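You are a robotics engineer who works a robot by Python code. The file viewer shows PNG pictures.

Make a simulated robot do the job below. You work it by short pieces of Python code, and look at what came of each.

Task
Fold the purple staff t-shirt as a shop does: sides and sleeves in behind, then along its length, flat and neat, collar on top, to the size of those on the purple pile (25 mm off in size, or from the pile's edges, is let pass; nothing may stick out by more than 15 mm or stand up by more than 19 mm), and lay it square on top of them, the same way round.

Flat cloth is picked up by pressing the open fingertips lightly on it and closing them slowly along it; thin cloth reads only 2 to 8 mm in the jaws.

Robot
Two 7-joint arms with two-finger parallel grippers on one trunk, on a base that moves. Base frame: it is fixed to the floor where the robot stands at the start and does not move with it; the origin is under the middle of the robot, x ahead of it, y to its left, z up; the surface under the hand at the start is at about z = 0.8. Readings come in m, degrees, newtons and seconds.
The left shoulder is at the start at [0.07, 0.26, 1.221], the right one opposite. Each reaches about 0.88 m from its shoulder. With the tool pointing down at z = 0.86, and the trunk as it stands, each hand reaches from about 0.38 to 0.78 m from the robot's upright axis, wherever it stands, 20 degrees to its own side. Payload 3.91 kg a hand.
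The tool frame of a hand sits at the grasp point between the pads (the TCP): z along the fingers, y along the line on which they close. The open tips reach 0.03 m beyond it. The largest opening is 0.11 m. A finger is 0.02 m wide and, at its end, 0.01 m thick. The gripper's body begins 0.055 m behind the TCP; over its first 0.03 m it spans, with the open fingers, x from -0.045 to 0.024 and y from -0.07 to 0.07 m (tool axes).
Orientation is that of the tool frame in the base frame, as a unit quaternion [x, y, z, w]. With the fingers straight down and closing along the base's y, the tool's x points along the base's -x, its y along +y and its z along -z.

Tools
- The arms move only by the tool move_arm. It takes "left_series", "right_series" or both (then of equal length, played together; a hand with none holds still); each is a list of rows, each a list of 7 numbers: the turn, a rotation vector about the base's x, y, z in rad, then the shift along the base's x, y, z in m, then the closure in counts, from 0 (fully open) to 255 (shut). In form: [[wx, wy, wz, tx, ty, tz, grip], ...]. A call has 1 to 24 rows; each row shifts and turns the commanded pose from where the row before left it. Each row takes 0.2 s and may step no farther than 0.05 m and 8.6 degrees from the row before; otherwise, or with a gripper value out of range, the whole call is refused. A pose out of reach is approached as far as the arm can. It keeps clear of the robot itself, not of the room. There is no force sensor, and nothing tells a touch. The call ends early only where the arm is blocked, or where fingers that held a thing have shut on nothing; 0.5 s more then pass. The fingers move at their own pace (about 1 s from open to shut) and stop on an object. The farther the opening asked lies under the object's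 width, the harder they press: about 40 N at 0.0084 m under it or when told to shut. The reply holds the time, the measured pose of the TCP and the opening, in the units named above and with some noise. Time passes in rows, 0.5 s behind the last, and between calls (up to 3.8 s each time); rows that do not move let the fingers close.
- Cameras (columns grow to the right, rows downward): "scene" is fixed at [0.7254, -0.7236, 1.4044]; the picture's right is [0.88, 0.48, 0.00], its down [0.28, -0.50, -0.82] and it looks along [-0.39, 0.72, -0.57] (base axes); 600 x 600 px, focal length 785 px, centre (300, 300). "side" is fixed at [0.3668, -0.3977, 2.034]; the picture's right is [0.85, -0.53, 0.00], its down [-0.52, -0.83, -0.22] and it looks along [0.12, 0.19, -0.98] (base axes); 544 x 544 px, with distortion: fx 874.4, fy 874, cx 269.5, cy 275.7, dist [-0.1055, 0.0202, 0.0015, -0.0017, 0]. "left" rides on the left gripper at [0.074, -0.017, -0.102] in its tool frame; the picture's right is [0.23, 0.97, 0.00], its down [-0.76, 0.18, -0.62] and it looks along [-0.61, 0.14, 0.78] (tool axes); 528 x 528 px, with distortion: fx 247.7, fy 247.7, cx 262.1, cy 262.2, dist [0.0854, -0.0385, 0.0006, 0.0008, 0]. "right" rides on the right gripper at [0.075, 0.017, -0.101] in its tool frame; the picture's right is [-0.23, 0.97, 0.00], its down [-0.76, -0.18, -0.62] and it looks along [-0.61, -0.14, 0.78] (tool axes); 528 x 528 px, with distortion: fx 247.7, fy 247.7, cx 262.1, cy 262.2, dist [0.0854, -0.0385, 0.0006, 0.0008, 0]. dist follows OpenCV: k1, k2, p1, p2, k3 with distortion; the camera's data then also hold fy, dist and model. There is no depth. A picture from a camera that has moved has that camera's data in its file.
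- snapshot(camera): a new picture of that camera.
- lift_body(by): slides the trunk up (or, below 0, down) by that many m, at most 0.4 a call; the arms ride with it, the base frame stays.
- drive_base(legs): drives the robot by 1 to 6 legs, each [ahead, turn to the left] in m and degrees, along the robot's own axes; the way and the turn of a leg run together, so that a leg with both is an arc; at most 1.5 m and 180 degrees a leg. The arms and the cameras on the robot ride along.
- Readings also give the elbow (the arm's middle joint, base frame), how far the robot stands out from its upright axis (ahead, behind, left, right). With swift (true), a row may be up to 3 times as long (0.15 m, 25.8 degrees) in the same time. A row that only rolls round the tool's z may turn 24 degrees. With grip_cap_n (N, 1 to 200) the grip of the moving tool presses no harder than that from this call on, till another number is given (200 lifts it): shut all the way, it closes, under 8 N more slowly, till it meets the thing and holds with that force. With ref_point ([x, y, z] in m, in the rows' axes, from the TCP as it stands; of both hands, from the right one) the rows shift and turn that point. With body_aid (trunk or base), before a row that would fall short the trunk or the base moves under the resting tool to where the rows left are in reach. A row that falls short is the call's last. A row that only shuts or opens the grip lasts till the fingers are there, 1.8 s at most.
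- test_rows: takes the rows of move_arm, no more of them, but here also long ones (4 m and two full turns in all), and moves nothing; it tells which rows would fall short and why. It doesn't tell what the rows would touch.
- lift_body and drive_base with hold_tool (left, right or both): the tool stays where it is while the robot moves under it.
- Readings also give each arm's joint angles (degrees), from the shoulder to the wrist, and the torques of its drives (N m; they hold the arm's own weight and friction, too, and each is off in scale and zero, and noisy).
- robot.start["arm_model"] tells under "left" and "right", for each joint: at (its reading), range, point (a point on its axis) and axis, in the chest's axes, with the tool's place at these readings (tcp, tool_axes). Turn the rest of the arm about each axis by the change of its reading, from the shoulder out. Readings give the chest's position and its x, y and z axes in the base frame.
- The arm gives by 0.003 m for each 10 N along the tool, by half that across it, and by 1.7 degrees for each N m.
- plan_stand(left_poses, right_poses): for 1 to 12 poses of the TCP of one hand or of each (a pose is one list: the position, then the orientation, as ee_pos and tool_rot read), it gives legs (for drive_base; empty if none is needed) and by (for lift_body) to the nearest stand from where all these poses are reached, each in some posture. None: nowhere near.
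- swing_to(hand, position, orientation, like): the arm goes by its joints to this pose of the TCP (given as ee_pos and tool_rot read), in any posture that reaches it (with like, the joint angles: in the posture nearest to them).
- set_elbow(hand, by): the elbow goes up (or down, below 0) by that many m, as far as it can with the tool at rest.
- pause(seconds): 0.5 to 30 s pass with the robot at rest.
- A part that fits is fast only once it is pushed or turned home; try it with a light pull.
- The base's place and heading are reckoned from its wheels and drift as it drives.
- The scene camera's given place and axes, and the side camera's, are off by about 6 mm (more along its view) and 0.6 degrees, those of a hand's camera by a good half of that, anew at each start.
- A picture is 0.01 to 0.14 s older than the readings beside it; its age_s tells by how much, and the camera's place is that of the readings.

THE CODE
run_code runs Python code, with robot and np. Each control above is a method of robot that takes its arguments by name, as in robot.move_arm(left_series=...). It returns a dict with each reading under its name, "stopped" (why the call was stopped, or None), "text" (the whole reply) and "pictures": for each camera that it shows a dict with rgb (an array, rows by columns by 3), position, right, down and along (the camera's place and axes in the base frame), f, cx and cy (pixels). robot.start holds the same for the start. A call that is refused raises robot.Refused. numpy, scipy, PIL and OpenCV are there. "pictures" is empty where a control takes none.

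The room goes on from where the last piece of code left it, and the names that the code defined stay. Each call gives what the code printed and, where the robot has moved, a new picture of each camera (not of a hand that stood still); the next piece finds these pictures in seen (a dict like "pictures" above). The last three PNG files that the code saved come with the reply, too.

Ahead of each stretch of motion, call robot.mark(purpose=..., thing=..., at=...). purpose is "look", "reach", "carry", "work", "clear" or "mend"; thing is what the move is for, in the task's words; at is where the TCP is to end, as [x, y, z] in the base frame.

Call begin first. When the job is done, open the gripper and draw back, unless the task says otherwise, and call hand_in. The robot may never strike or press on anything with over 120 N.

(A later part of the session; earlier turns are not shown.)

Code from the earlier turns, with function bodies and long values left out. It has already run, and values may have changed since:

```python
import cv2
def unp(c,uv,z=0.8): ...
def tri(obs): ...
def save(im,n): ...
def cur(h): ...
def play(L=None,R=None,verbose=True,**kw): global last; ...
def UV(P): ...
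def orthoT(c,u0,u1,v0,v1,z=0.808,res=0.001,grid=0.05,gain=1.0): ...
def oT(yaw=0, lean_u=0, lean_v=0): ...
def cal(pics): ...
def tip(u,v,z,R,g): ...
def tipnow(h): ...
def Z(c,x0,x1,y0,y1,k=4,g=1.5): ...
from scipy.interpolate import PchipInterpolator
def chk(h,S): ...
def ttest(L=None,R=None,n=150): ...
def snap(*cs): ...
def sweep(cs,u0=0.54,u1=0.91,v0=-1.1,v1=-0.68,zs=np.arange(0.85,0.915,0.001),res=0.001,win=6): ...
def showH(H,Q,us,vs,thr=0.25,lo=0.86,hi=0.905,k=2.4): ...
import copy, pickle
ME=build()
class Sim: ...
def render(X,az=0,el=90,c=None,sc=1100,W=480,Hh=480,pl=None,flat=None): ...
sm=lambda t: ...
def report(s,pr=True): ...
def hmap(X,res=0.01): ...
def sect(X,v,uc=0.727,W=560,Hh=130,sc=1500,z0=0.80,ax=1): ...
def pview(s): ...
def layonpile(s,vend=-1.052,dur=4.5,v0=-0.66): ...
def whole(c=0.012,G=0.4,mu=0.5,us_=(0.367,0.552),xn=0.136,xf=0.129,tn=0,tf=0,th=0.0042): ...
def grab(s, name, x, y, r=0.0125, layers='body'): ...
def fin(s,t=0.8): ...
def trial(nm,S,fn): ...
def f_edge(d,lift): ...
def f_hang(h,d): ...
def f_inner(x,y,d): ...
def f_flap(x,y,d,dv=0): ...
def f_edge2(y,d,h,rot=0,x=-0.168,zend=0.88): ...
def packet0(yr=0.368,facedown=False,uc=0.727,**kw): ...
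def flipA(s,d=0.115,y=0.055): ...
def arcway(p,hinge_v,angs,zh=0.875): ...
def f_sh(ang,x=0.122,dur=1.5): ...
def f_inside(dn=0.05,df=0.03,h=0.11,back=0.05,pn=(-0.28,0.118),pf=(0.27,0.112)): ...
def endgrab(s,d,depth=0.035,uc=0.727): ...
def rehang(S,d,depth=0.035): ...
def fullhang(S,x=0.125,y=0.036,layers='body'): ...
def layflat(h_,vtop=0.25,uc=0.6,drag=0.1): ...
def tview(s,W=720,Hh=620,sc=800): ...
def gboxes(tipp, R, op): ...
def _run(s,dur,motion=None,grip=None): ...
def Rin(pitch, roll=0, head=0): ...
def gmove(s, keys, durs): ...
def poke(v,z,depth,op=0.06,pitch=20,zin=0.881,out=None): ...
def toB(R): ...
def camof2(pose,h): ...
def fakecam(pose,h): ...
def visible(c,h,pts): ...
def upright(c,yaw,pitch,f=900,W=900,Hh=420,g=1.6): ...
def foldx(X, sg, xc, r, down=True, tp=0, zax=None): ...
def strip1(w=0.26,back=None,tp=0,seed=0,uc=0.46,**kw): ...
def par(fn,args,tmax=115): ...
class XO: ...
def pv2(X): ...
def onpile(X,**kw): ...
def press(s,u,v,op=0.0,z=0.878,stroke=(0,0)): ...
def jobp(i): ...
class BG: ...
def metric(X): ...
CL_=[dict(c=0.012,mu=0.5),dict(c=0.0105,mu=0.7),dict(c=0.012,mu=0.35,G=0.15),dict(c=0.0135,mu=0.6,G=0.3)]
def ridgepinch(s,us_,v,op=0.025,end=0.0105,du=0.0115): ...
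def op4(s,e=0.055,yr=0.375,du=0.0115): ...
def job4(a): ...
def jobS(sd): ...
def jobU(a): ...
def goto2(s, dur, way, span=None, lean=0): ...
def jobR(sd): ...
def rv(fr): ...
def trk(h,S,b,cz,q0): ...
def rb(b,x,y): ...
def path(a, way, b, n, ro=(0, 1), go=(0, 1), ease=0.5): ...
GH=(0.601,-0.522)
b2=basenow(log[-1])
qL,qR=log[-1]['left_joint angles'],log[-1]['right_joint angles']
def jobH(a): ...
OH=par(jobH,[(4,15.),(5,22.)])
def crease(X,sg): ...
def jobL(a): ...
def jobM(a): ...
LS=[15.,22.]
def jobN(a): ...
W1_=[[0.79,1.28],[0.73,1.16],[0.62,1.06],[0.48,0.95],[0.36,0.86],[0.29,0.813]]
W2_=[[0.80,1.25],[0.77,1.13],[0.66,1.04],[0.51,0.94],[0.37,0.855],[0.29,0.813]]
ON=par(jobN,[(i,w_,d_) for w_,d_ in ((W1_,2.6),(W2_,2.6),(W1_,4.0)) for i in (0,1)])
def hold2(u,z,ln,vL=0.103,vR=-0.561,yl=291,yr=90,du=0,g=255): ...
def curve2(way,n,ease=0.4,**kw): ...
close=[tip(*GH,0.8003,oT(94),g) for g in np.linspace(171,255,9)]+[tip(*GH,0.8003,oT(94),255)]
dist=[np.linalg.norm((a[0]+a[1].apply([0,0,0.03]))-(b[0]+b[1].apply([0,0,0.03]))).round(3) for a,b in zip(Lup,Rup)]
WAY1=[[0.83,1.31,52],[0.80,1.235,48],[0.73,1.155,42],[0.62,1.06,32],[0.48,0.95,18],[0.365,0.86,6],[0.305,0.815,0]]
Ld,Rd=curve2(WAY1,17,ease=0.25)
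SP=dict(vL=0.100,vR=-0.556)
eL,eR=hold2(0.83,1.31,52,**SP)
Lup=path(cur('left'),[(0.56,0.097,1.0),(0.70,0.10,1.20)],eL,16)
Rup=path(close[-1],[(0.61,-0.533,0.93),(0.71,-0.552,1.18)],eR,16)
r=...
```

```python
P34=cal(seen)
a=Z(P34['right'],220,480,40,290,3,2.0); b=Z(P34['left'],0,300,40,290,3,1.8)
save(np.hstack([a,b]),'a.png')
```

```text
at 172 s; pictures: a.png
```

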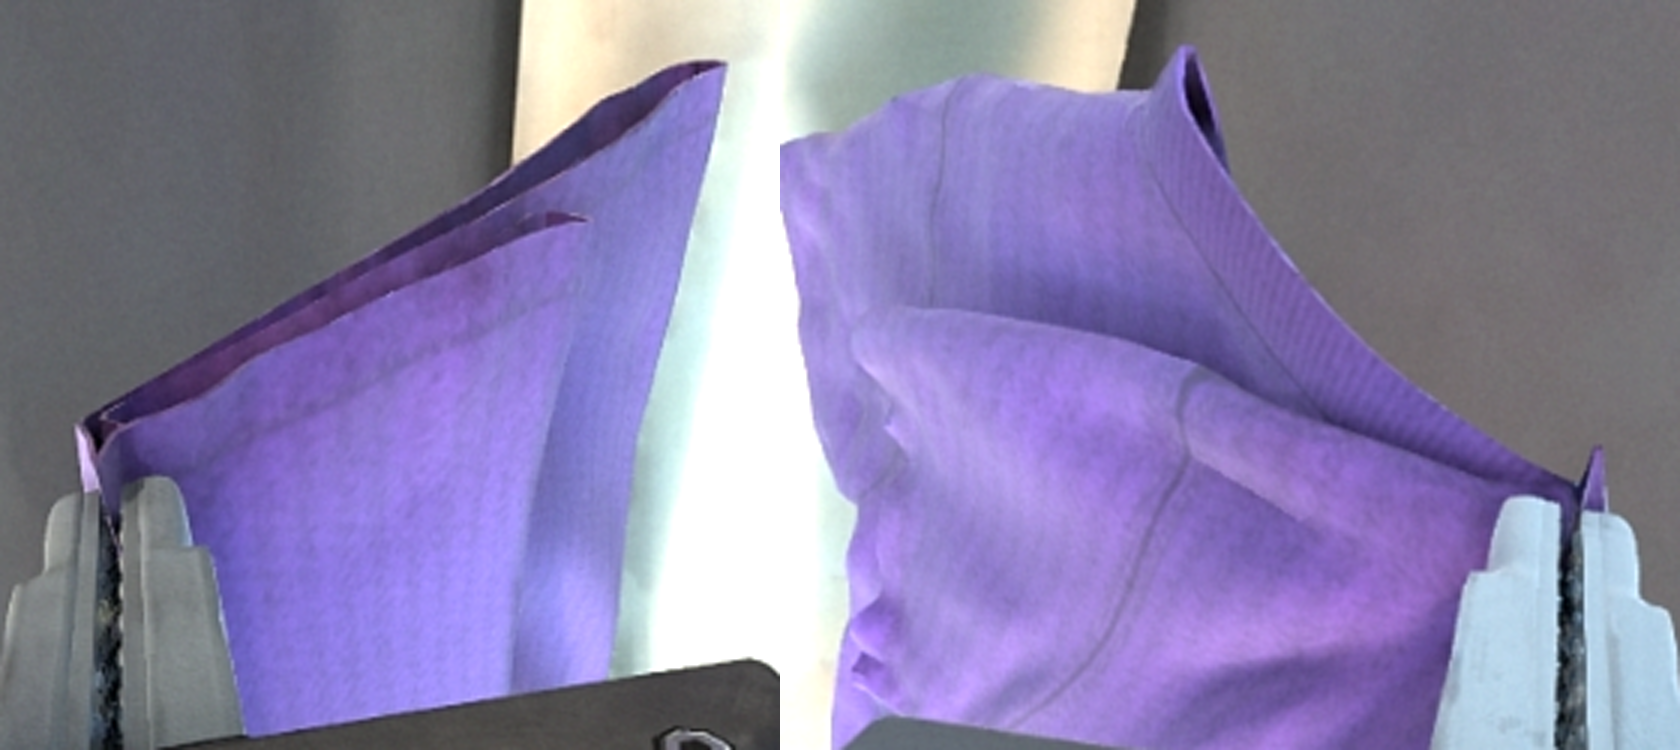

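```python
Ld,Rd=curve2(WAY1,16,ease=0.22,**SP)
print(chk('left',Ld),chk('right',Rd))
robot.mark(purpose='work',thing='the purple t-shirt: lay it flat with its near side and sleeve folded behind',at=[float(x) for x in Rd[-1][0]])
r=play(L=Ld,R=Rd)
P35=snap('side','scene','left','right')
save(np.hstack([orthoT(P35['side'],0.2,0.92,-0.45,0.22,z=0.806,res=0.001,gain=1.6),orthoT(P35['right'],0.2,0.92,-0.65,-0.2,z=0.806,res=0.001,gain=1.3)]),'a.png')
```

```text
(np.float64(4.0), np.float64(0.049)) (np.float64(4.0), np.float64(0.049))
t 176.6
left [0.321, -0.0013, 0.8459] err [0.     0.0001 0.0009] ang 0.4 w 0.0026 q [86.9, 69.4, -125.1, 132.3, -60.6, -25.7, 77.6] tq [11.04, 0.86, 4.21, 2.77, -0.49, -0.04, 0.03]
right [0.1147, -0.6233, 0.845] err [0.0008 0.0005 0.    ] ang 0.3 w 0.0023 q [85.8, 32.0, -127.9, 138.7, -63.8, -31.6, 100.4] tq [12.04, 0.19, 3.52, 4.47, -0.12, 0.08, -0.02]
at 177 s; pictures: scene, right, left, side, a.png
```

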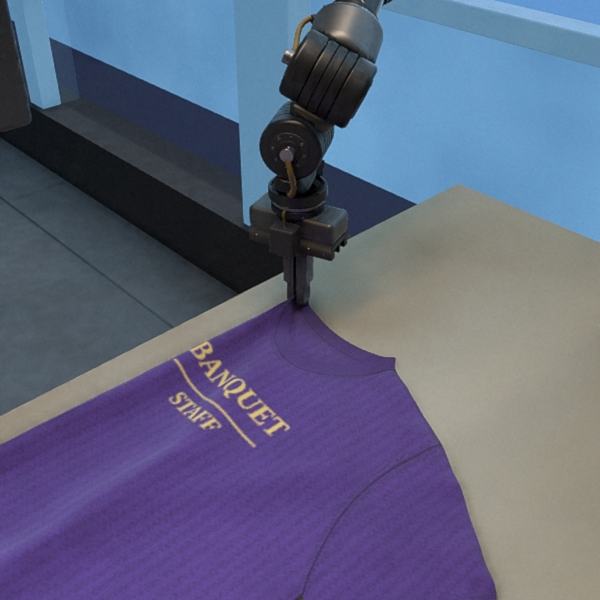

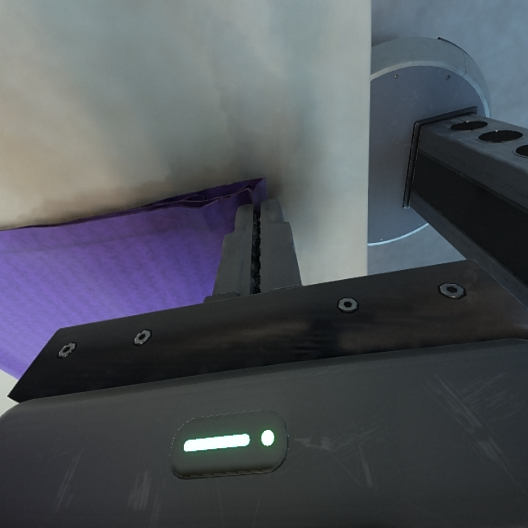

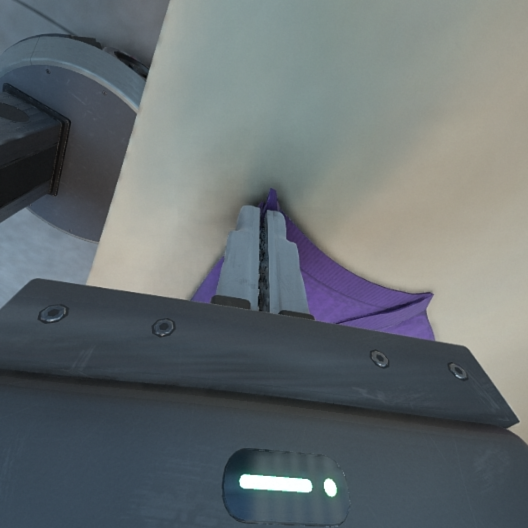

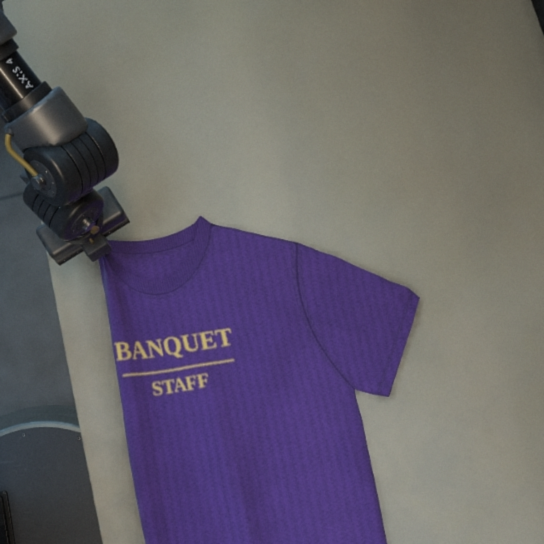

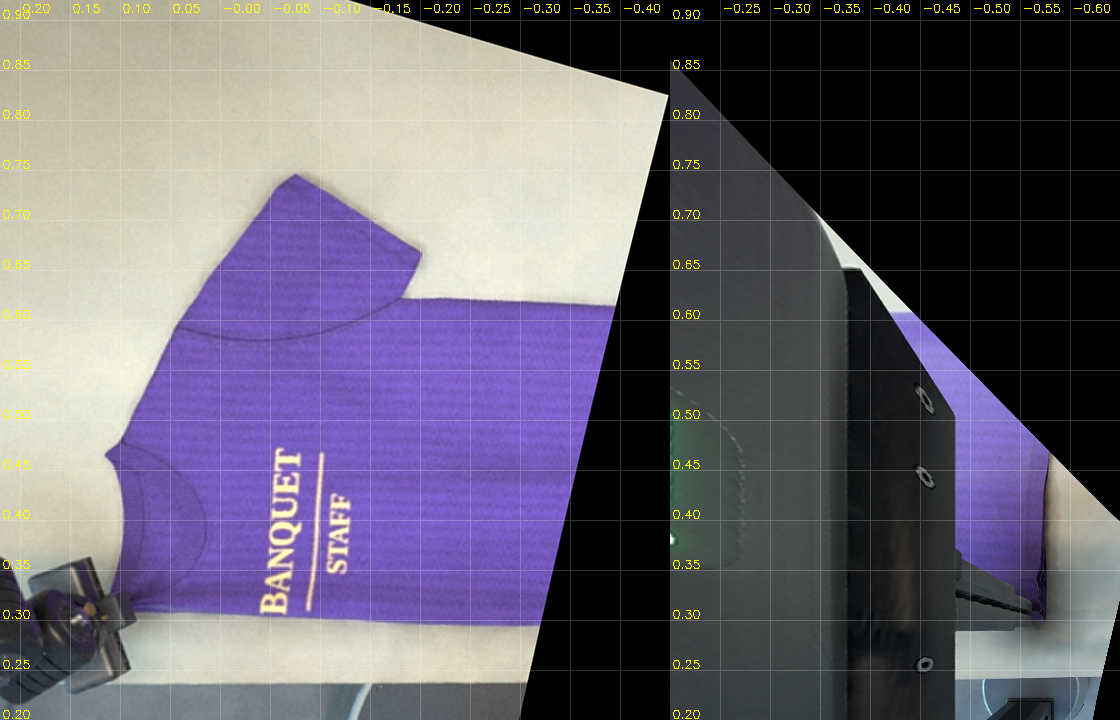

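```python
a0,b0_=hold2(0.303,0.812,0,g=205,**SP); a1,b1_=hold2(0.301,0.818,0,g=200,**SP)
pL=tip(0.508,0.062,0.875,oT(268),139); pR=tip(0.487,-0.552,0.875,oT(88),139)
Lm=[a0,a1]+path(a1,[(0.305,0.10,0.865),(0.40,0.083,0.905)],pL,9,ro=(0.25,1),go=(0.3,1)); Rm_=[b0_,b1_]+path(b1_,[(0.305,-0.556,0.865),(0.39,-0.554,0.905)],pR,9,ro=(0.25,1),go=(0.3,1))
tt=ttest(Lm,Rm_,300); print(tt,chk('left',Lm))
if tt=='ok':
    robot.mark(purpose='reach',thing='the far side of the purple t-shirt, at shoulder and hem',at=[float(x) for x in pR[0]])
    r=play(L=Lm,R=Rm_); P36=snap('side','scene','left','right')
    save(np.hstack([orthoT(P36['left'],0.25,0.68,-0.10,0.16,z=0.805,res=0.0006,gain=1.3,grid=0.02),orthoT(P36['side'],0.25,0.68,-0.40,0.16,z=0.806,res=0.0006,gain=1.6,grid=0.02),orthoT(P36['right'],0.25,0.68,-0.62,-0.40,z=0.805,res=0.0006,gain=1.3,grid=0.02)]),'a.png')
```

```text
ok (np.float64(3.9), np.float64(0.042))
t 179.6
left [0.5017, -0.1019, 0.9055] err [ 0.0001 -0.0004  0.0005] ang 0.3 w 0.0496 q [96.3, 47.7, -117.3, 101.6, -67.1, -0.3, 50.9] tq [18.94, -0.87, 6.48, -0.72, 0.04, -0.17, 0.15]
right [0.2888, -0.6773, 0.9057] err [0.0009 0.0002 0.0007] ang 0.0 w 0.0503 q [100.3, 30.7, -124.5, 109.9, -59.5, -1.2, 77.8] tq [14.56, -0.61, 4.98, -0.31, 0.09, -0.24, 0.18]
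at 180 s; pictures: scene, right, left, side, a.png
```

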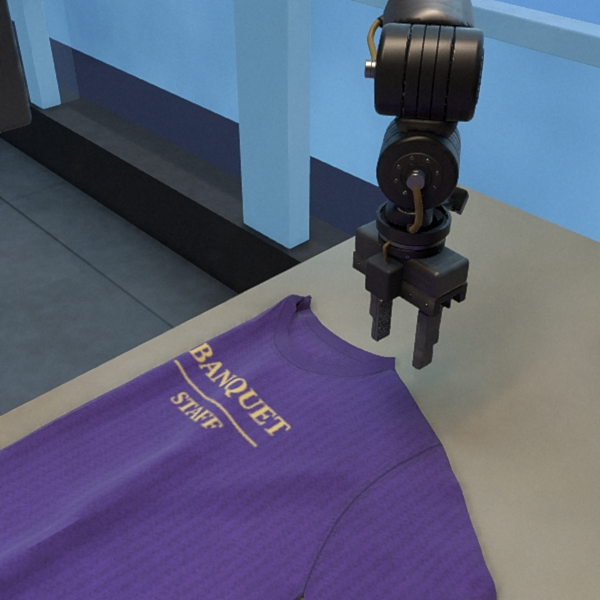

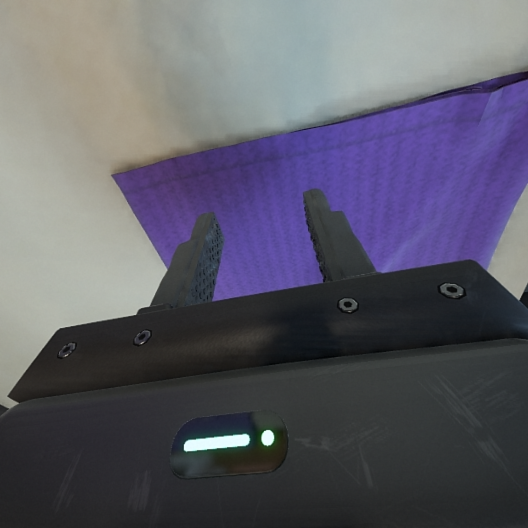

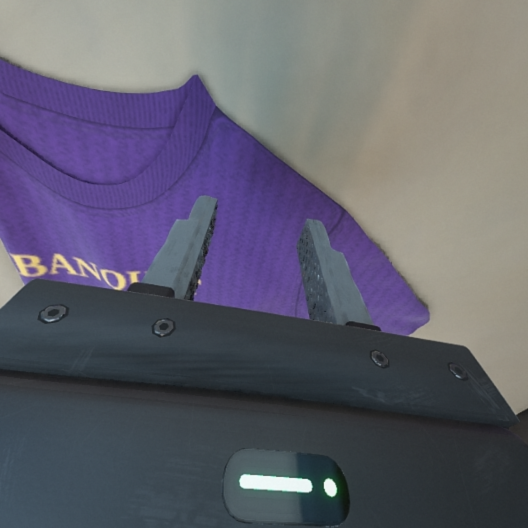

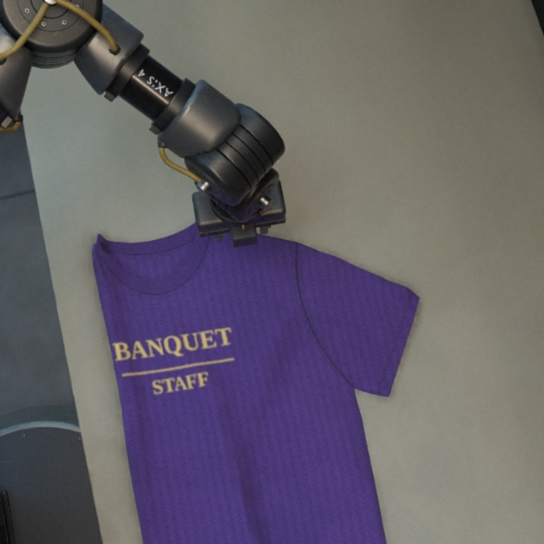

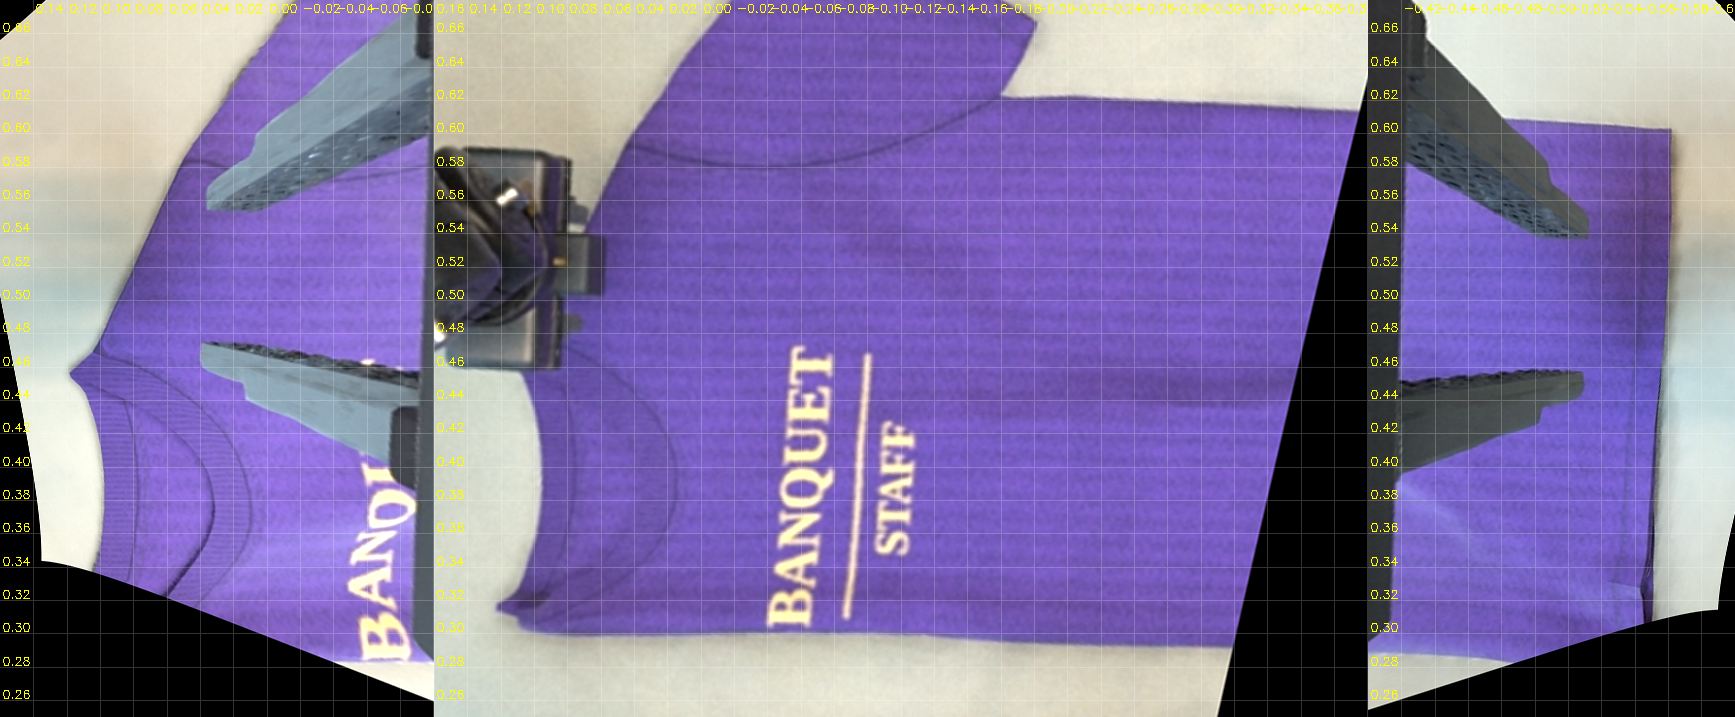

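```python
H,Q,us,vs,vol=sweep([P36['side'],P36['scene']],0.26,0.66,-0.36,0.14,zs=np.arange(0.798,0.845,0.001),win=9)
im=showH(H,Q,us,vs,thr=0.15,lo=0.80,hi=0.835,k=1.8)
sc2=cv2.resize(np.clip((P36['scene']['rgb'][260:600,0:460].astype(float)-30)*2.6,0,255).astype(np.uint8),None,fx=2,fy=2,interpolation=cv2.INTER_CUBIC)
if im is not None: save(im,'a.png')
save(np.vstack([sc2,cv2.resize(np.clip((P36['right']['rgb'][50:290,240:528].astype(float)-20)*1.8,0,255).astype(np.uint8),(920,766),interpolation=cv2.INTER_CUBIC)[:500]]),'b.png')
```

```text
at 180 s; pictures: a.png, b.png
```

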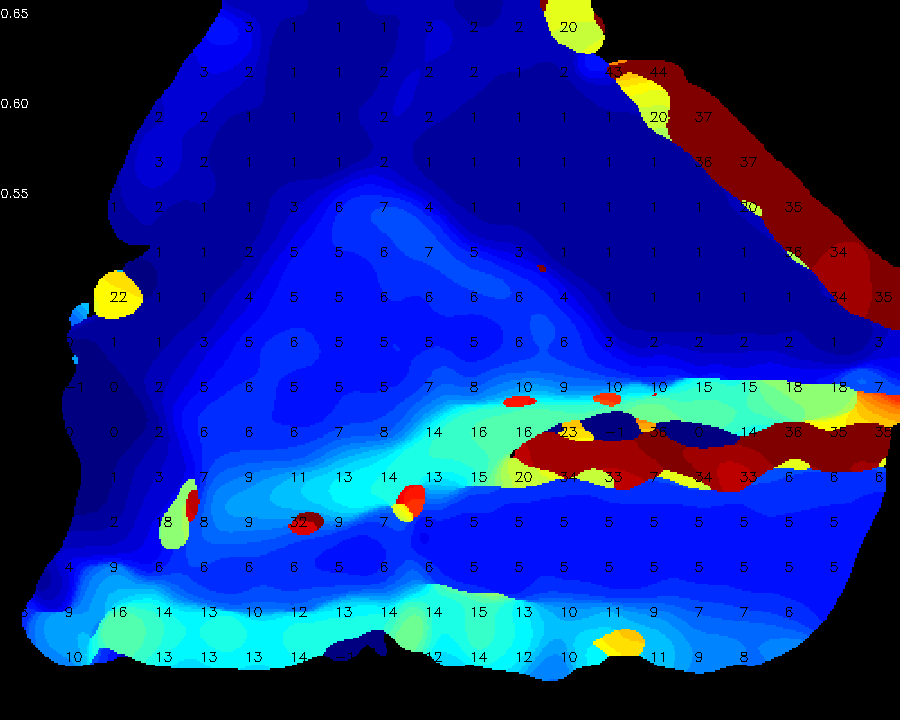

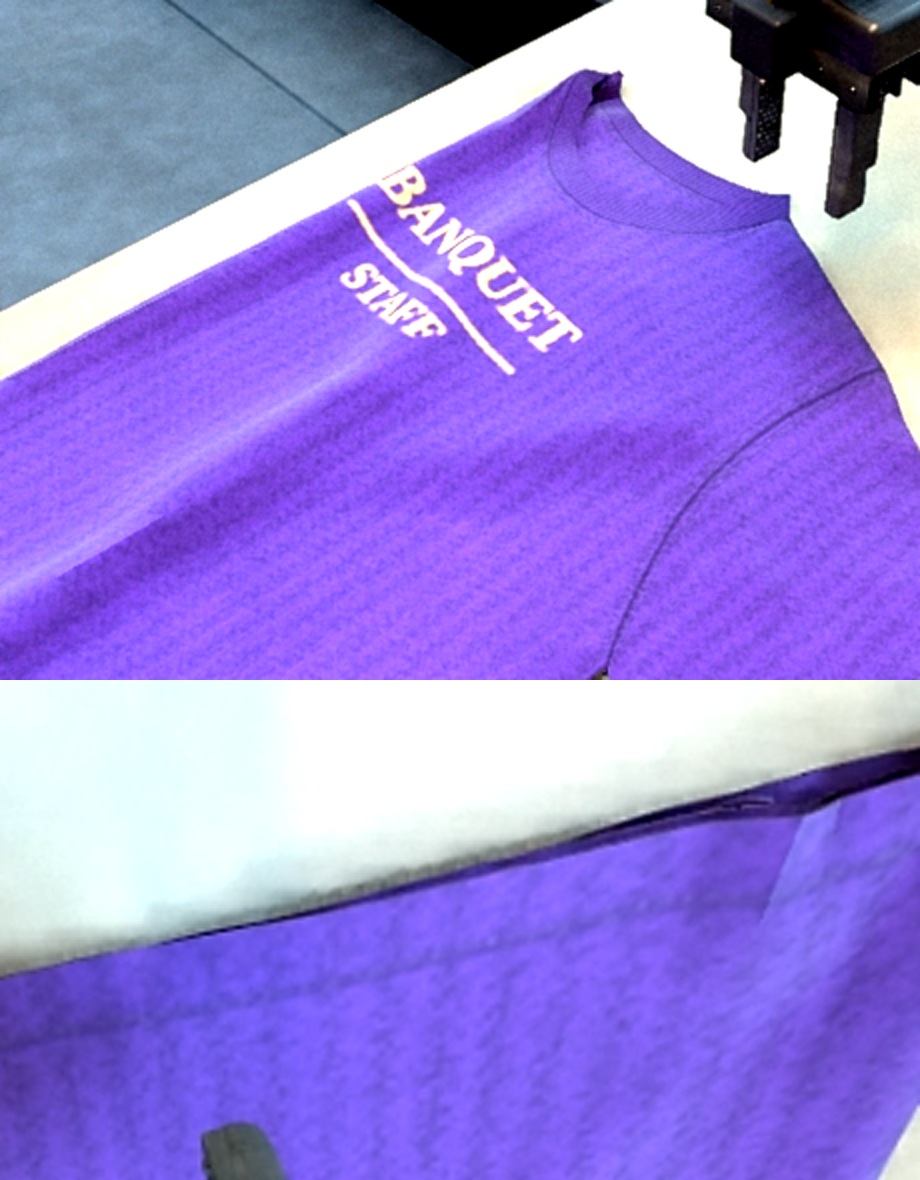

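```python
def jobA(sd):
    s=strip1(w=0.34,seed=sd,uc=0.7,Ls=22.,**CL_[sd%4]); grab(s,'L',-0.078,0.026); grab(s,'R',-0.078,0.684)
    goto2(s,1.8,[[0.66,1.05],[0.76,1.28],[0.80,1.34]],span=0.660); s.drag=4; s.run(0.5); s.drag=1.5
    goto2(s,3.0,W1_,lean=70); fin(s,0.4); return str(crease(s.X,-1)),s.X,None
OA=par(jobA,[4,5,6,7]); print([o[0] for o in OA])
def jobB(a):
    i,h,uin,sh_=a; s=Sim(OA[i][1],Ls=22.,**CL_[i]); s.run(0.1)
    grab(s,'L',0.125,0.05,layers='every'); grab(s,'R',0.125,0.684,layers='every'); u=(s.pins['L'][2][0][0]+s.pins['R'][2][0][0])/2
    goto2(s,1.6,[[u-0.2*uin,0.8+0.45*h],[u-0.55*uin,0.8+0.8*h],[u-uin,0.8+h]],span=0.636); s.run(0.3); mid=s.X.copy()
    ue=[s.X[(ME.M[:,0]<-0.245)&(abs(ME.M[:,1]-y)<0.008)&(ME.M[:,0]>-0.255),0].mean() for y in (0.2,0.45,0.69)]
    uf=np.mean(ue)+0.148; d=uf-(u-uin)
    goto2(s,2.2,[[u-uin+0.25*d,0.8+0.86*h],[u-uin+0.6*d,0.8+0.52*h],[u-uin+0.87*d,0.8+0.2*h],[uf,0.813]],lean=-60); fin(s,0.4)
    return '%s ue %s d %.3f near %s far %s zmax %.3f'%(a,np.round(np.array(ue)-u,3),d,crease(s.X,-1),crease(s.X,1),s.X[:,2].max()),s.X,mid
J=BG(jobB,[(i,h,uin,0) for h,uin in ((0.29,0.19),(0.25,0.19)) for i in range(4)])
```

```text
['[90, 89, 88, 88, 88, 88, 88]', '[89, 89, 88, 88, 88, 88, 88]', '[89, 88, 88, 88, 88, 88, 88]', '[93, 92, 90, 89, 90, 90, 90]']
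at 180 s; pictures: none, as the robot has not moved
```

```python
OB=J.wait(105)
for o in OB: print(o[0])
save(np.vstack([np.hstack([render(o[1],0,-90,None,480,360,170) for o in OB[k:k+4]]) for k in (0,4)]+[np.hstack([render(o[2],90,0,None,800,360,280) for o in OB[k:k+4]]) for k in (0,)]),'a.png')
```

```text
8 of 8
(0, 0.29, 0.19, 0) ue [-0.057 -0.056 -0.048] d 0.284 near [136, 136, 135, 134, 132, 129, 127] far [135, 131, 126, 126, 126, 126, 126] zmax 0.815
(1, 0.29, 0.19, 0) ue [-0.056 -0.052 -0.043] d 0.288 near [130, 128, 126, 126, 127, 127, 124] far [139, 137, 130, 126, 126, 126, 126] zmax 0.815
(2, 0.29, 0.19, 0) ue [-0.057 -0.055 -0.05 ] d 0.284 near [137, 136, 134, 133, 132, 131, 129] far [138, 133, 126, 126, 126, 127, 126] zmax 0.814
(3, 0.29, 0.19, 0) ue [-0.061 -0.058 -0.05 ] d 0.282 near [135, 134, 133, 130, 127, 126, 126] far [138, 134, 128, 126, 126, 126, 126] zmax 0.815
(0, 0.25, 0.19, 0) ue [-0.059 -0.058 -0.055] d 0.281 near [125, 127, 126, 125, 126, 126, 126] far [126, 127, 125, 124, 126, 127, 126] zmax 0.817
(1, 0.25, 0.19, 0) ue [-0.059 -0.056 -0.053] d 0.282 near [121, 115, 112, 113, 114, 114, 114] far [135, 136, 134, 133, 135, 136, 138] zmax 0.821
(2, 0.25, 0.19, 0) ue [-0.059 -0.058 -0.057] d 0.280 near [136, 135, 133, 132, 132, 131, 131] far [126, 126, 123, 121, 124, 126, 127] zmax 0.822
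(3, 0.25, 0.19, 0) ue [-0.063 -0.061 -0.057] d 0.278 near [126, 127, 127, 126, 126, 126, 125] far [126, 126, 126, 126, 126, 126, 126] zmax 0.816
at 180 s; pictures: a.png
```

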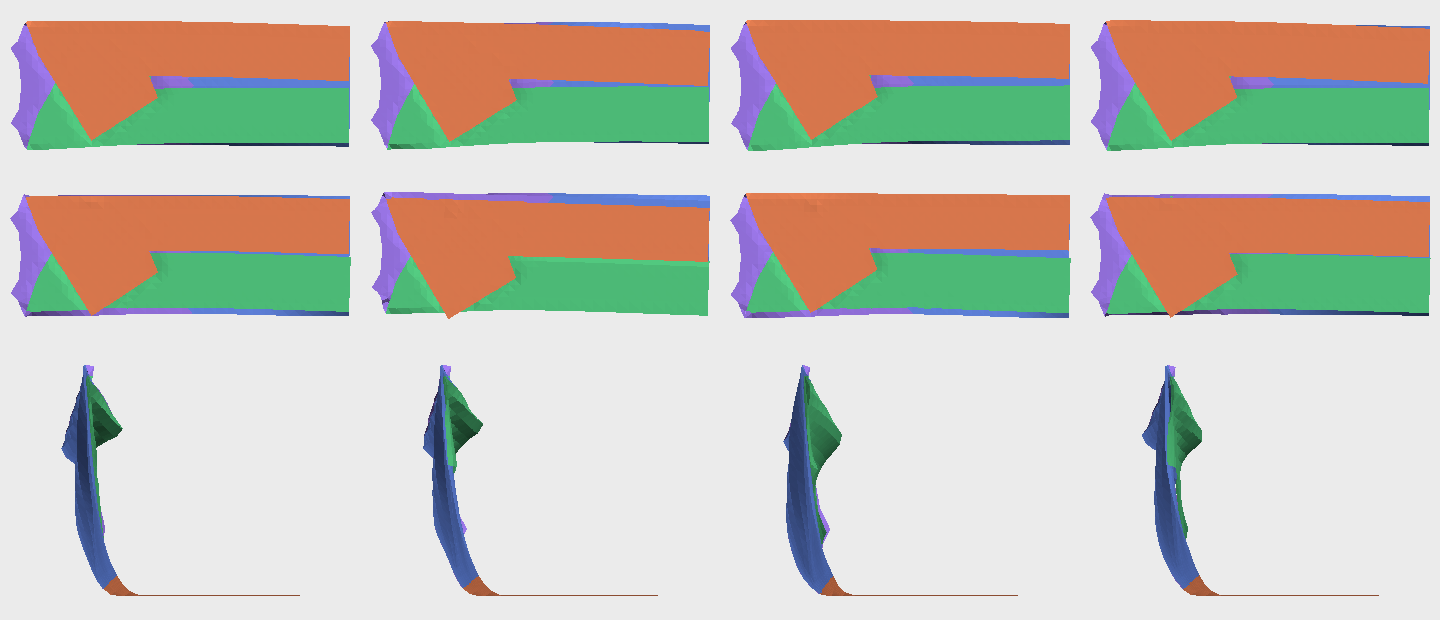

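```python
print(UV(unp(P36['right'],(293,131),0.803)))
GL4=(0.499,0.066); GR4=(0.479,-0.556); YL,YR=268,88
sk=np.radians(-2.0); dA=np.array([np.cos(sk),np.sin(sk)]); dB=np.array([-np.sin(sk),np.cos(sk)])
def hold3(d,z,ln,g=255,st=0.002,dl=0,dr=0):
    a=np.array(GL4)+(d+dl)*dA+st*dB; b=np.array(GR4)+(d+dr)*dA-st*dB
    return tip(*a,z,oT(YL,ln),g),tip(*b,z,oT(YR,ln),g)
def curve3(way,n,ease=0.4,**kw):
    w=np.array(way,float); l=np.r_[0,np.cumsum(np.linalg.norm(np.diff(w[:,:2],axis=0),axis=1))]; f=PchipInterpolator(l/l[-1],w); o=[]
    for i in range(1,n+1):
        t=i/n; t=t*(1-ease)+ease*sm(t); o.append(hold3(*f(t),**kw))
    return [x[0] for x in o],[x[1] for x in o]
Ld=[tip(0.504,0.064,0.85,oT(YL),143),tip(*GL4,0.822,oT(YL),150),tip(*GL4,0.806,oT(YL),152),tip(*GL4,0.8003,oT(YL),152)]
Rd=[tip(0.483,-0.554,0.85,oT(YR),143),tip(*GR4,0.822,oT(YR),150),tip(*GR4,0.806,oT(YR),152),tip(*GR4,0.8003,oT(YR),152)]
cl=[hold3(0,0.8003,0,g,st=0) for g in [152]+list(np.linspace(163,255,10))+[255]]
Lu,Ru=curve3([[0,0.8003,0],[-0.025,0.90,0],[-0.10,1.0,0],[-0.185,1.055,0]],11)
print(chk('left',Ld+[c[0] for c in cl]+Lu),trk('left',Lu,b2,1.248,qL),trk('right',Ru,b2,1.248,qR)); print(ttest(Lu,Ru,300))
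```

```text
[[ 0.45668413 -0.57522445  0.803     ]]
(np.float64(0.0), np.float64(0.037)) (0.0319, [20, 70, 3, 3, 11, 94, 99], [150, 60, -144, 141, -70, 21, 69]) (0.0661, [25, 47, 3, 3, 18, 94, 71], [145, 24, -144, 141, -38, 21, 101])
left hand would fall short: row 10, 11 (row 10: joint 3, 4 at its end (1 is at the shoulder); short by 0.01 m and 0.0 degrees; the last pose is in reach with the trunk moved by -0.1 m; with body_aid the robot looks for a place from which the rows are in reach)
right hand would fall short: row 9, 10,
at 180 s; pictures: scene, side
```

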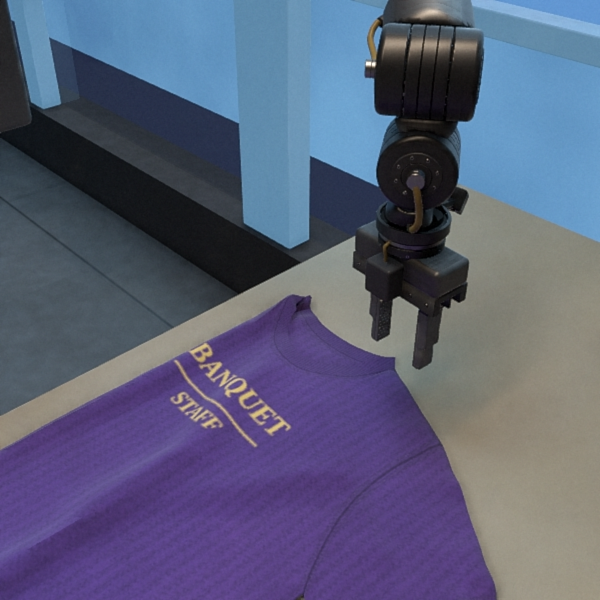

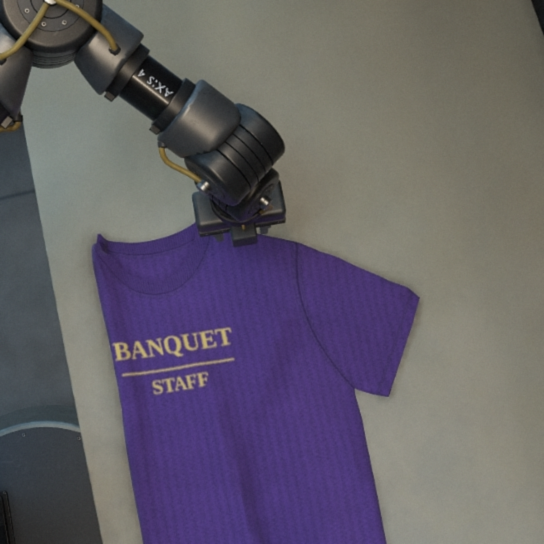

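```python
for ln in (-22,-30,-38):
    Lu,Ru=curve3([[0,0.8003,0],[-0.025,0.90,ln*0.15],[-0.10,1.0,ln*0.55],[-0.185,1.055,ln]],11)
    print(ln,chk('left',[cl[-1][0]]+Lu),trk('left',Lu,b2,1.248,qL),trk('right',Ru,b2,1.248,qR))
```

```text
-22 (np.float64(2.9), np.float64(0.075)) (0.0, [33, 70, 10, 11, 8, 80, 106], [137, 53, -137, 133, -76, 35, 66]) (0.0001, [43, 55, 26, 3, 18, 80, 69], [127, 37, -120, 141, -60, 35, 103])
-30 (np.float64(4.0), np.float64(0.075)) (0.0, [36, 70, 7, 17, 8, 74, 111], [134, 48, -140, 127, -76, 41, 61]) (0.0, [48, 55, 26, 9, 17, 73, 75], [122, 37, -118, 135, -64, 42, 97])
-38 (np.float64(5.0), np.float64(0.075)) (0.0, [39, 66, 4, 23, 7, 67, 115], [131, 43, -143, 121, -77, 48, 55]) (0.0, [50, 55, 25, 15, 17, 66, 80], [120, 35, -121, 129, -65, 49, 92])
at 180 s; pictures: none, as the robot has not moved
```

```python
robot.mark(purpose='reach',thing='the far side of the purple t-shirt, at shoulder and hem',at=[float(x) for x in Rd[-1][0]])
r=play(L=Ld+[c[0] for c in cl],R=Rd+[c[1] for c in cl]); P37=snap('left','right')
if not r['stopped'] and 0.002<r['left_width']<0.0062 and 0.002<r['right_width']<0.0062:
    Lu,Ru=curve3([[0,0.8003,0],[-0.025,0.90,-4],[-0.10,1.0,-15],[-0.185,1.055,-27]],11)
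    tt=ttest(Lu,Ru,300); print(tt)
    if tt=='ok':
        robot.mark(purpose='work',thing='the purple t-shirt: fold its far side and sleeve in behind',at=[float(x) for x in Ru[-1][0]])
        r=play(L=Lu,R=Ru)
```

```text
t 184.7
left [0.4938, -0.0952, 0.8329] err [-0.0005 -0.0003  0.0026] ang 0.4 w 0.0032 q [87.3, 47.1, -118.4, 97.2, -59.9, -5.5, 47.1] tq [17.21, 0.89, 5.58, -0.57, 0.1, -0.2, 0.06]
right [0.2793, -0.6784, 0.8328] err [0.0003 0.0004 0.0025] ang 0.2 w 0.0033 q [89.6, 31.0, -123.1, 104.7, -57.6, -8.5, 73.1] tq [13.29, -0.7, 4.45, 0.95, -0.04, 0.03, 0.07]
ok
t 187.6
left [0.3345, -0.0328, 1.082] err [-0.      0.      0.0003] ang 0.2 w 0.0032 q [133.0, 51.9, -134.6, 129.2, -79.3, 38.9, 62.8] tq [14.75, -7.47, 5.7, -2.12, -0.94, 0.78, 0.02]
right [0.1188, -0.6196, 1.0817] err [ 0.001   0.0009 -0.    ] ang 0.3 w 0.0033 q [118.2, 39.0, -110.1, 137.8, -68.9, 39.9, 100.5] tq [11.61, -3.88, 5.06, -2.02, -0.09, 0.32, 0.15]
at 188 s; pictures: scene, right, left, side
```

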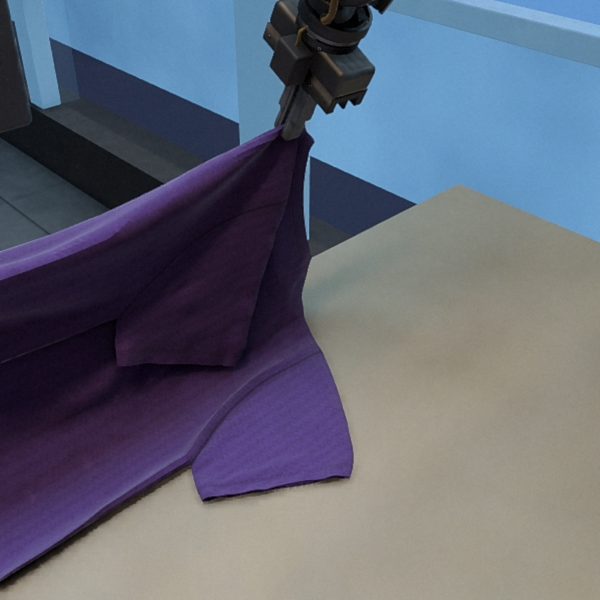

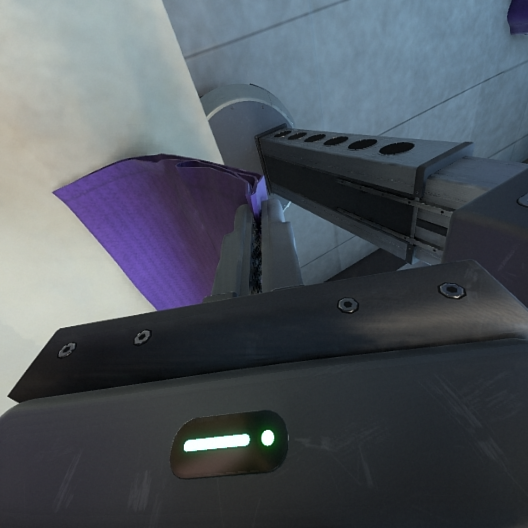

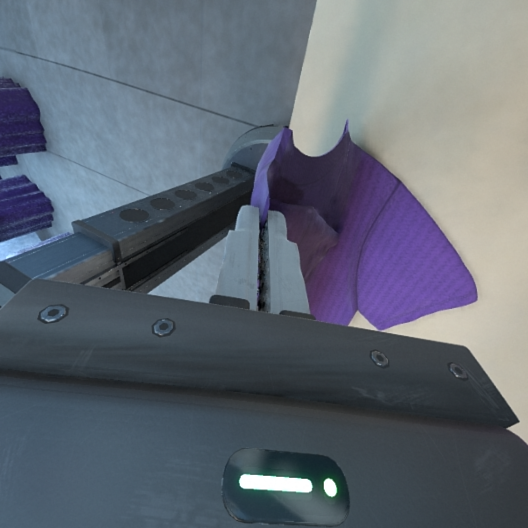

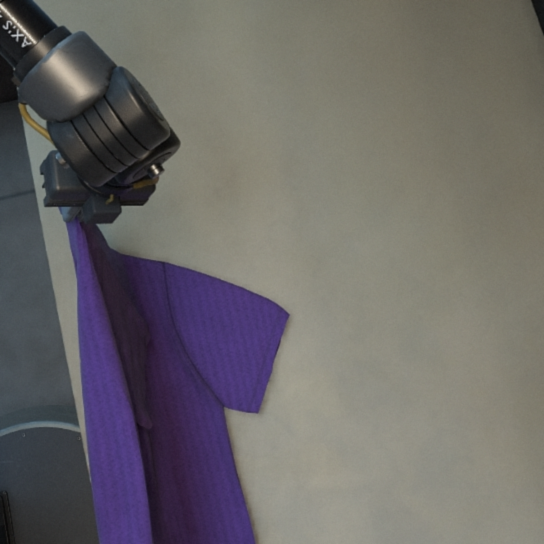

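```python
P38=cal(seen)
save(np.hstack([orthoT(P38['left'],0.26,0.60,-0.22,0.14,z=0.804,res=0.0006,gain=1.3,grid=0.02),orthoT(P38['side'],0.26,0.60,-0.36,0.10,z=0.804,res=0.0006,gain=1.7,grid=0.02),orthoT(P38['right'],0.26,0.60,-0.62,-0.36,z=0.804,res=0.0006,gain=1.4,grid=0.02)]),'a.png')
print(tipnow('left'),tipnow('right'))
print('far sleeve corners', [np.round(UV(tri([(P38['scene'],a),(P38['side'],b)])[0] if isinstance(tri([(P38['scene'],a),(P38['side'],b)]),tuple) else tri([(P38['scene'],a),(P38['side'],b)])),3) for a,b in (((117,366),(150,429)),((238,367),(150,340)),((351,477),(290,315)),((202,501),(259,413)))])
```

```text
[0.3141825  0.07445519 1.055     ] [ 0.2940429  -0.55154237  1.055     ]
far sleeve corners [array([ 0.341, -0.175,  0.878]), array([ 0.362, -0.043,  0.811]), array([ 0.561, -0.056,  0.801]), array([ 0.485, -0.182,  0.802])]
at 188 s; pictures: a.png
```

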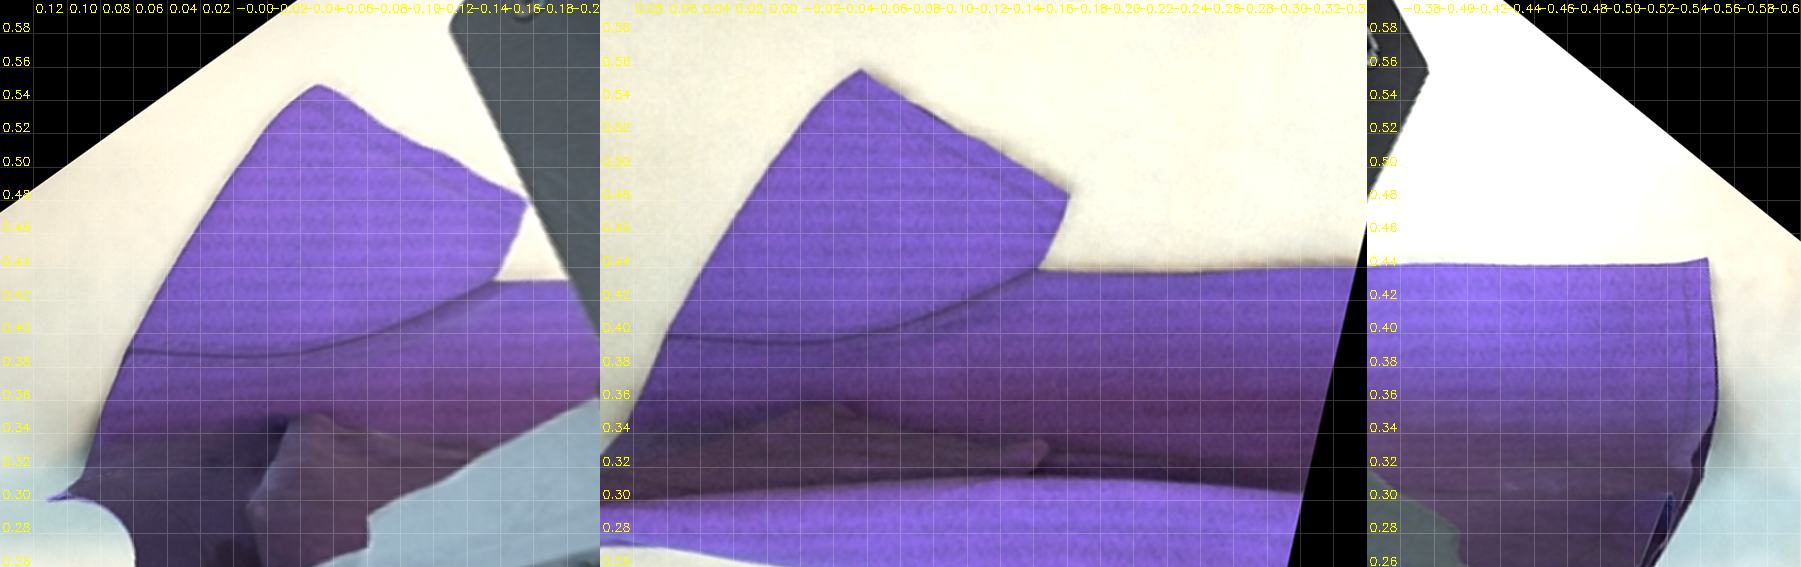

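```python
def jobC(a):
    i,way=a; s=Sim(OA[i][1],Ls=22.,**CL_[i]); s.run(0.1)
    grab(s,'L',0.125,0.05,layers='every'); grab(s,'R',0.125,0.684,layers='every'); u=(s.pins['L'][2][0][0]+s.pins['R'][2][0][0])/2; h=0.272; uin=0.185
    goto2(s,1.5,[[u-0.2*uin,0.8+0.45*h],[u-0.55*uin,0.8+0.8*h],[u-uin,0.8+h]],span=0.636); s.run(0.2)
    ue=np.mean([s.X[(ME.M[:,0]<-0.245)&(abs(ME.M[:,1]-y)<0.008)&(ME.M[:,0]>-0.255),0].mean() for y in (0.2,0.45,0.69)])
    uf=ue+0.148; d=uf-(u-uin)
    goto2(s,2.2,[[u-uin+a_*d,0.8+b_*h] for a_,b_ in way]+[[uf,0.813]],lean=-60); fin(s,0.4)
    return '%d d %.3f near %s far %s zmax %.3f'%(i,d,crease(s.X,-1),crease(s.X,1),s.X[:,2].max()),s.X,None
PA_=[(0.06,0.8),(0.3,0.6),(0.55,0.4),(0.8,0.2)]; PB_=[(0.07,0.8),(0.36,0.63),(0.62,0.43),(0.85,0.21)]
J=BG(jobC,[(i,w_) for w_ in (PA_,PB_) for i in range(4)]); OC=J.wait(110)
for o in OC: print(o[0])
```

```text
8 of 8
0 d 0.278 near [113, 112, 113, 113, 114, 114, 114] far [126, 134, 124, 123, 125, 126, 126] zmax 0.822
1 d 0.282 near [101, 98, 99, 101, 101, 100, 105] far [126, 159, 134, 124, 126, 123, 117] zmax 0.827
2 d 0.278 near [135, 133, 132, 129, 127, 126, 125] far [126, 125, 123, 122, 124, 127, 127] zmax 0.823
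3 d 0.276 near [113, 110, 111, 110, 110, 110, 110] far [126, 142, 124, 123, 125, 126, 126] zmax 0.821
0 d 0.278 near [126, 124, 126, 126, 126, 126, 126] far [126, 126, 124, 124, 127, 127, 126] zmax 0.821
1 d 0.282 near [114, 111, 113, 113, 114, 115, 114] far [126, 140, 127, 126, 126, 123, 121] zmax 0.822
2 d 0.278 near [135, 133, 132, 130, 129, 129, 128] far [127, 126, 123, 122, 124, 127, 127] zmax 0.821
3 d 0.276 near [120, 117, 118, 118, 119, 121, 121] far [126, 127, 124, 123, 126, 126, 126] zmax 0.825
at 188 s; pictures: none, as the robot has not moved
```

```python
sL,sR=tipnow('left'),tipnow('right'); fL=np.array([0.556,0.082]); fR=np.array([0.579,-0.544])
def lay4(k,z,ln,g=255,fl=None,fr=None):
    fl=fL if fl is None else fl; fr=fR if fr is None else fr
    a=sL[:2]+(fl-sL[:2])*k; b=sR[:2]+(fr-sR[:2])*k; y=3.5*min(1,k)
    return tip(*a,z,oT(YL+y,ln),g),tip(*b,z,oT(YR+y,ln),g)
w=np.array([[0,1.055,-27],[0.07,1.012,-27],[0.38,0.968,-24],[0.64,0.917,-20],[0.82,0.872,-17]]); l=np.r_[0,np.cumsum(np.hypot(np.diff(w[:,0])*0.26,np.diff(w[:,1])))]; f=PchipInterpolator(l/l[-1],w)
o=[lay4(*f(0.6*t+0.4*sm(t))) for t in np.arange(1,10)/9]; L_=[x[0] for x in o]; R_=[x[1] for x in o]
tt=ttest(L_,R_,300); print(tt,chk('right',R_))
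if tt=='ok':
    r=play(L=L_,R=R_); P39=snap('side','scene','left','right')
    save(np.hstack([orthoT(P39['left'],0.24,0.62,-0.16,0.16,z=0.808,res=0.0006,gain=1.3,grid=0.02),orthoT(P39['side'],0.24,0.62,-0.36,0.14,z=0.808,res=0.0006,gain=1.7,grid=0.02),orthoT(P39['right'],0.24,0.62,-0.62,-0.36,z=0.808,res=0.0006,gain=1.4,grid=0.02)]),'a.png')
```

```text
ok (np.float64(1.9), np.float64(0.043))
t 192.0
left [0.5196, -0.0875, 0.9006] err [-0.0005  0.0005 -0.0001] ang 0.6 w 0.0032 q [98.8, 35.5, -131.3, 80.3, -68.4, 24.8, 42.6] tq [22.16, -1.04, 5.07, -2.66, -0.72, 0.12, 0.15]
right [0.3375, -0.6863, 0.901] err [0.0006 0.0005 0.0003] ang 0.1 w 0.0033 q [97.0, 19.4, -126.9, 79.9, -65.8, 27.1, 57.9] tq [17.44, 0.24, 4.17, -2.05, -0.29, 0.06, 0.01]
at 192 s; pictures: scene, right, left, side, a.png
```

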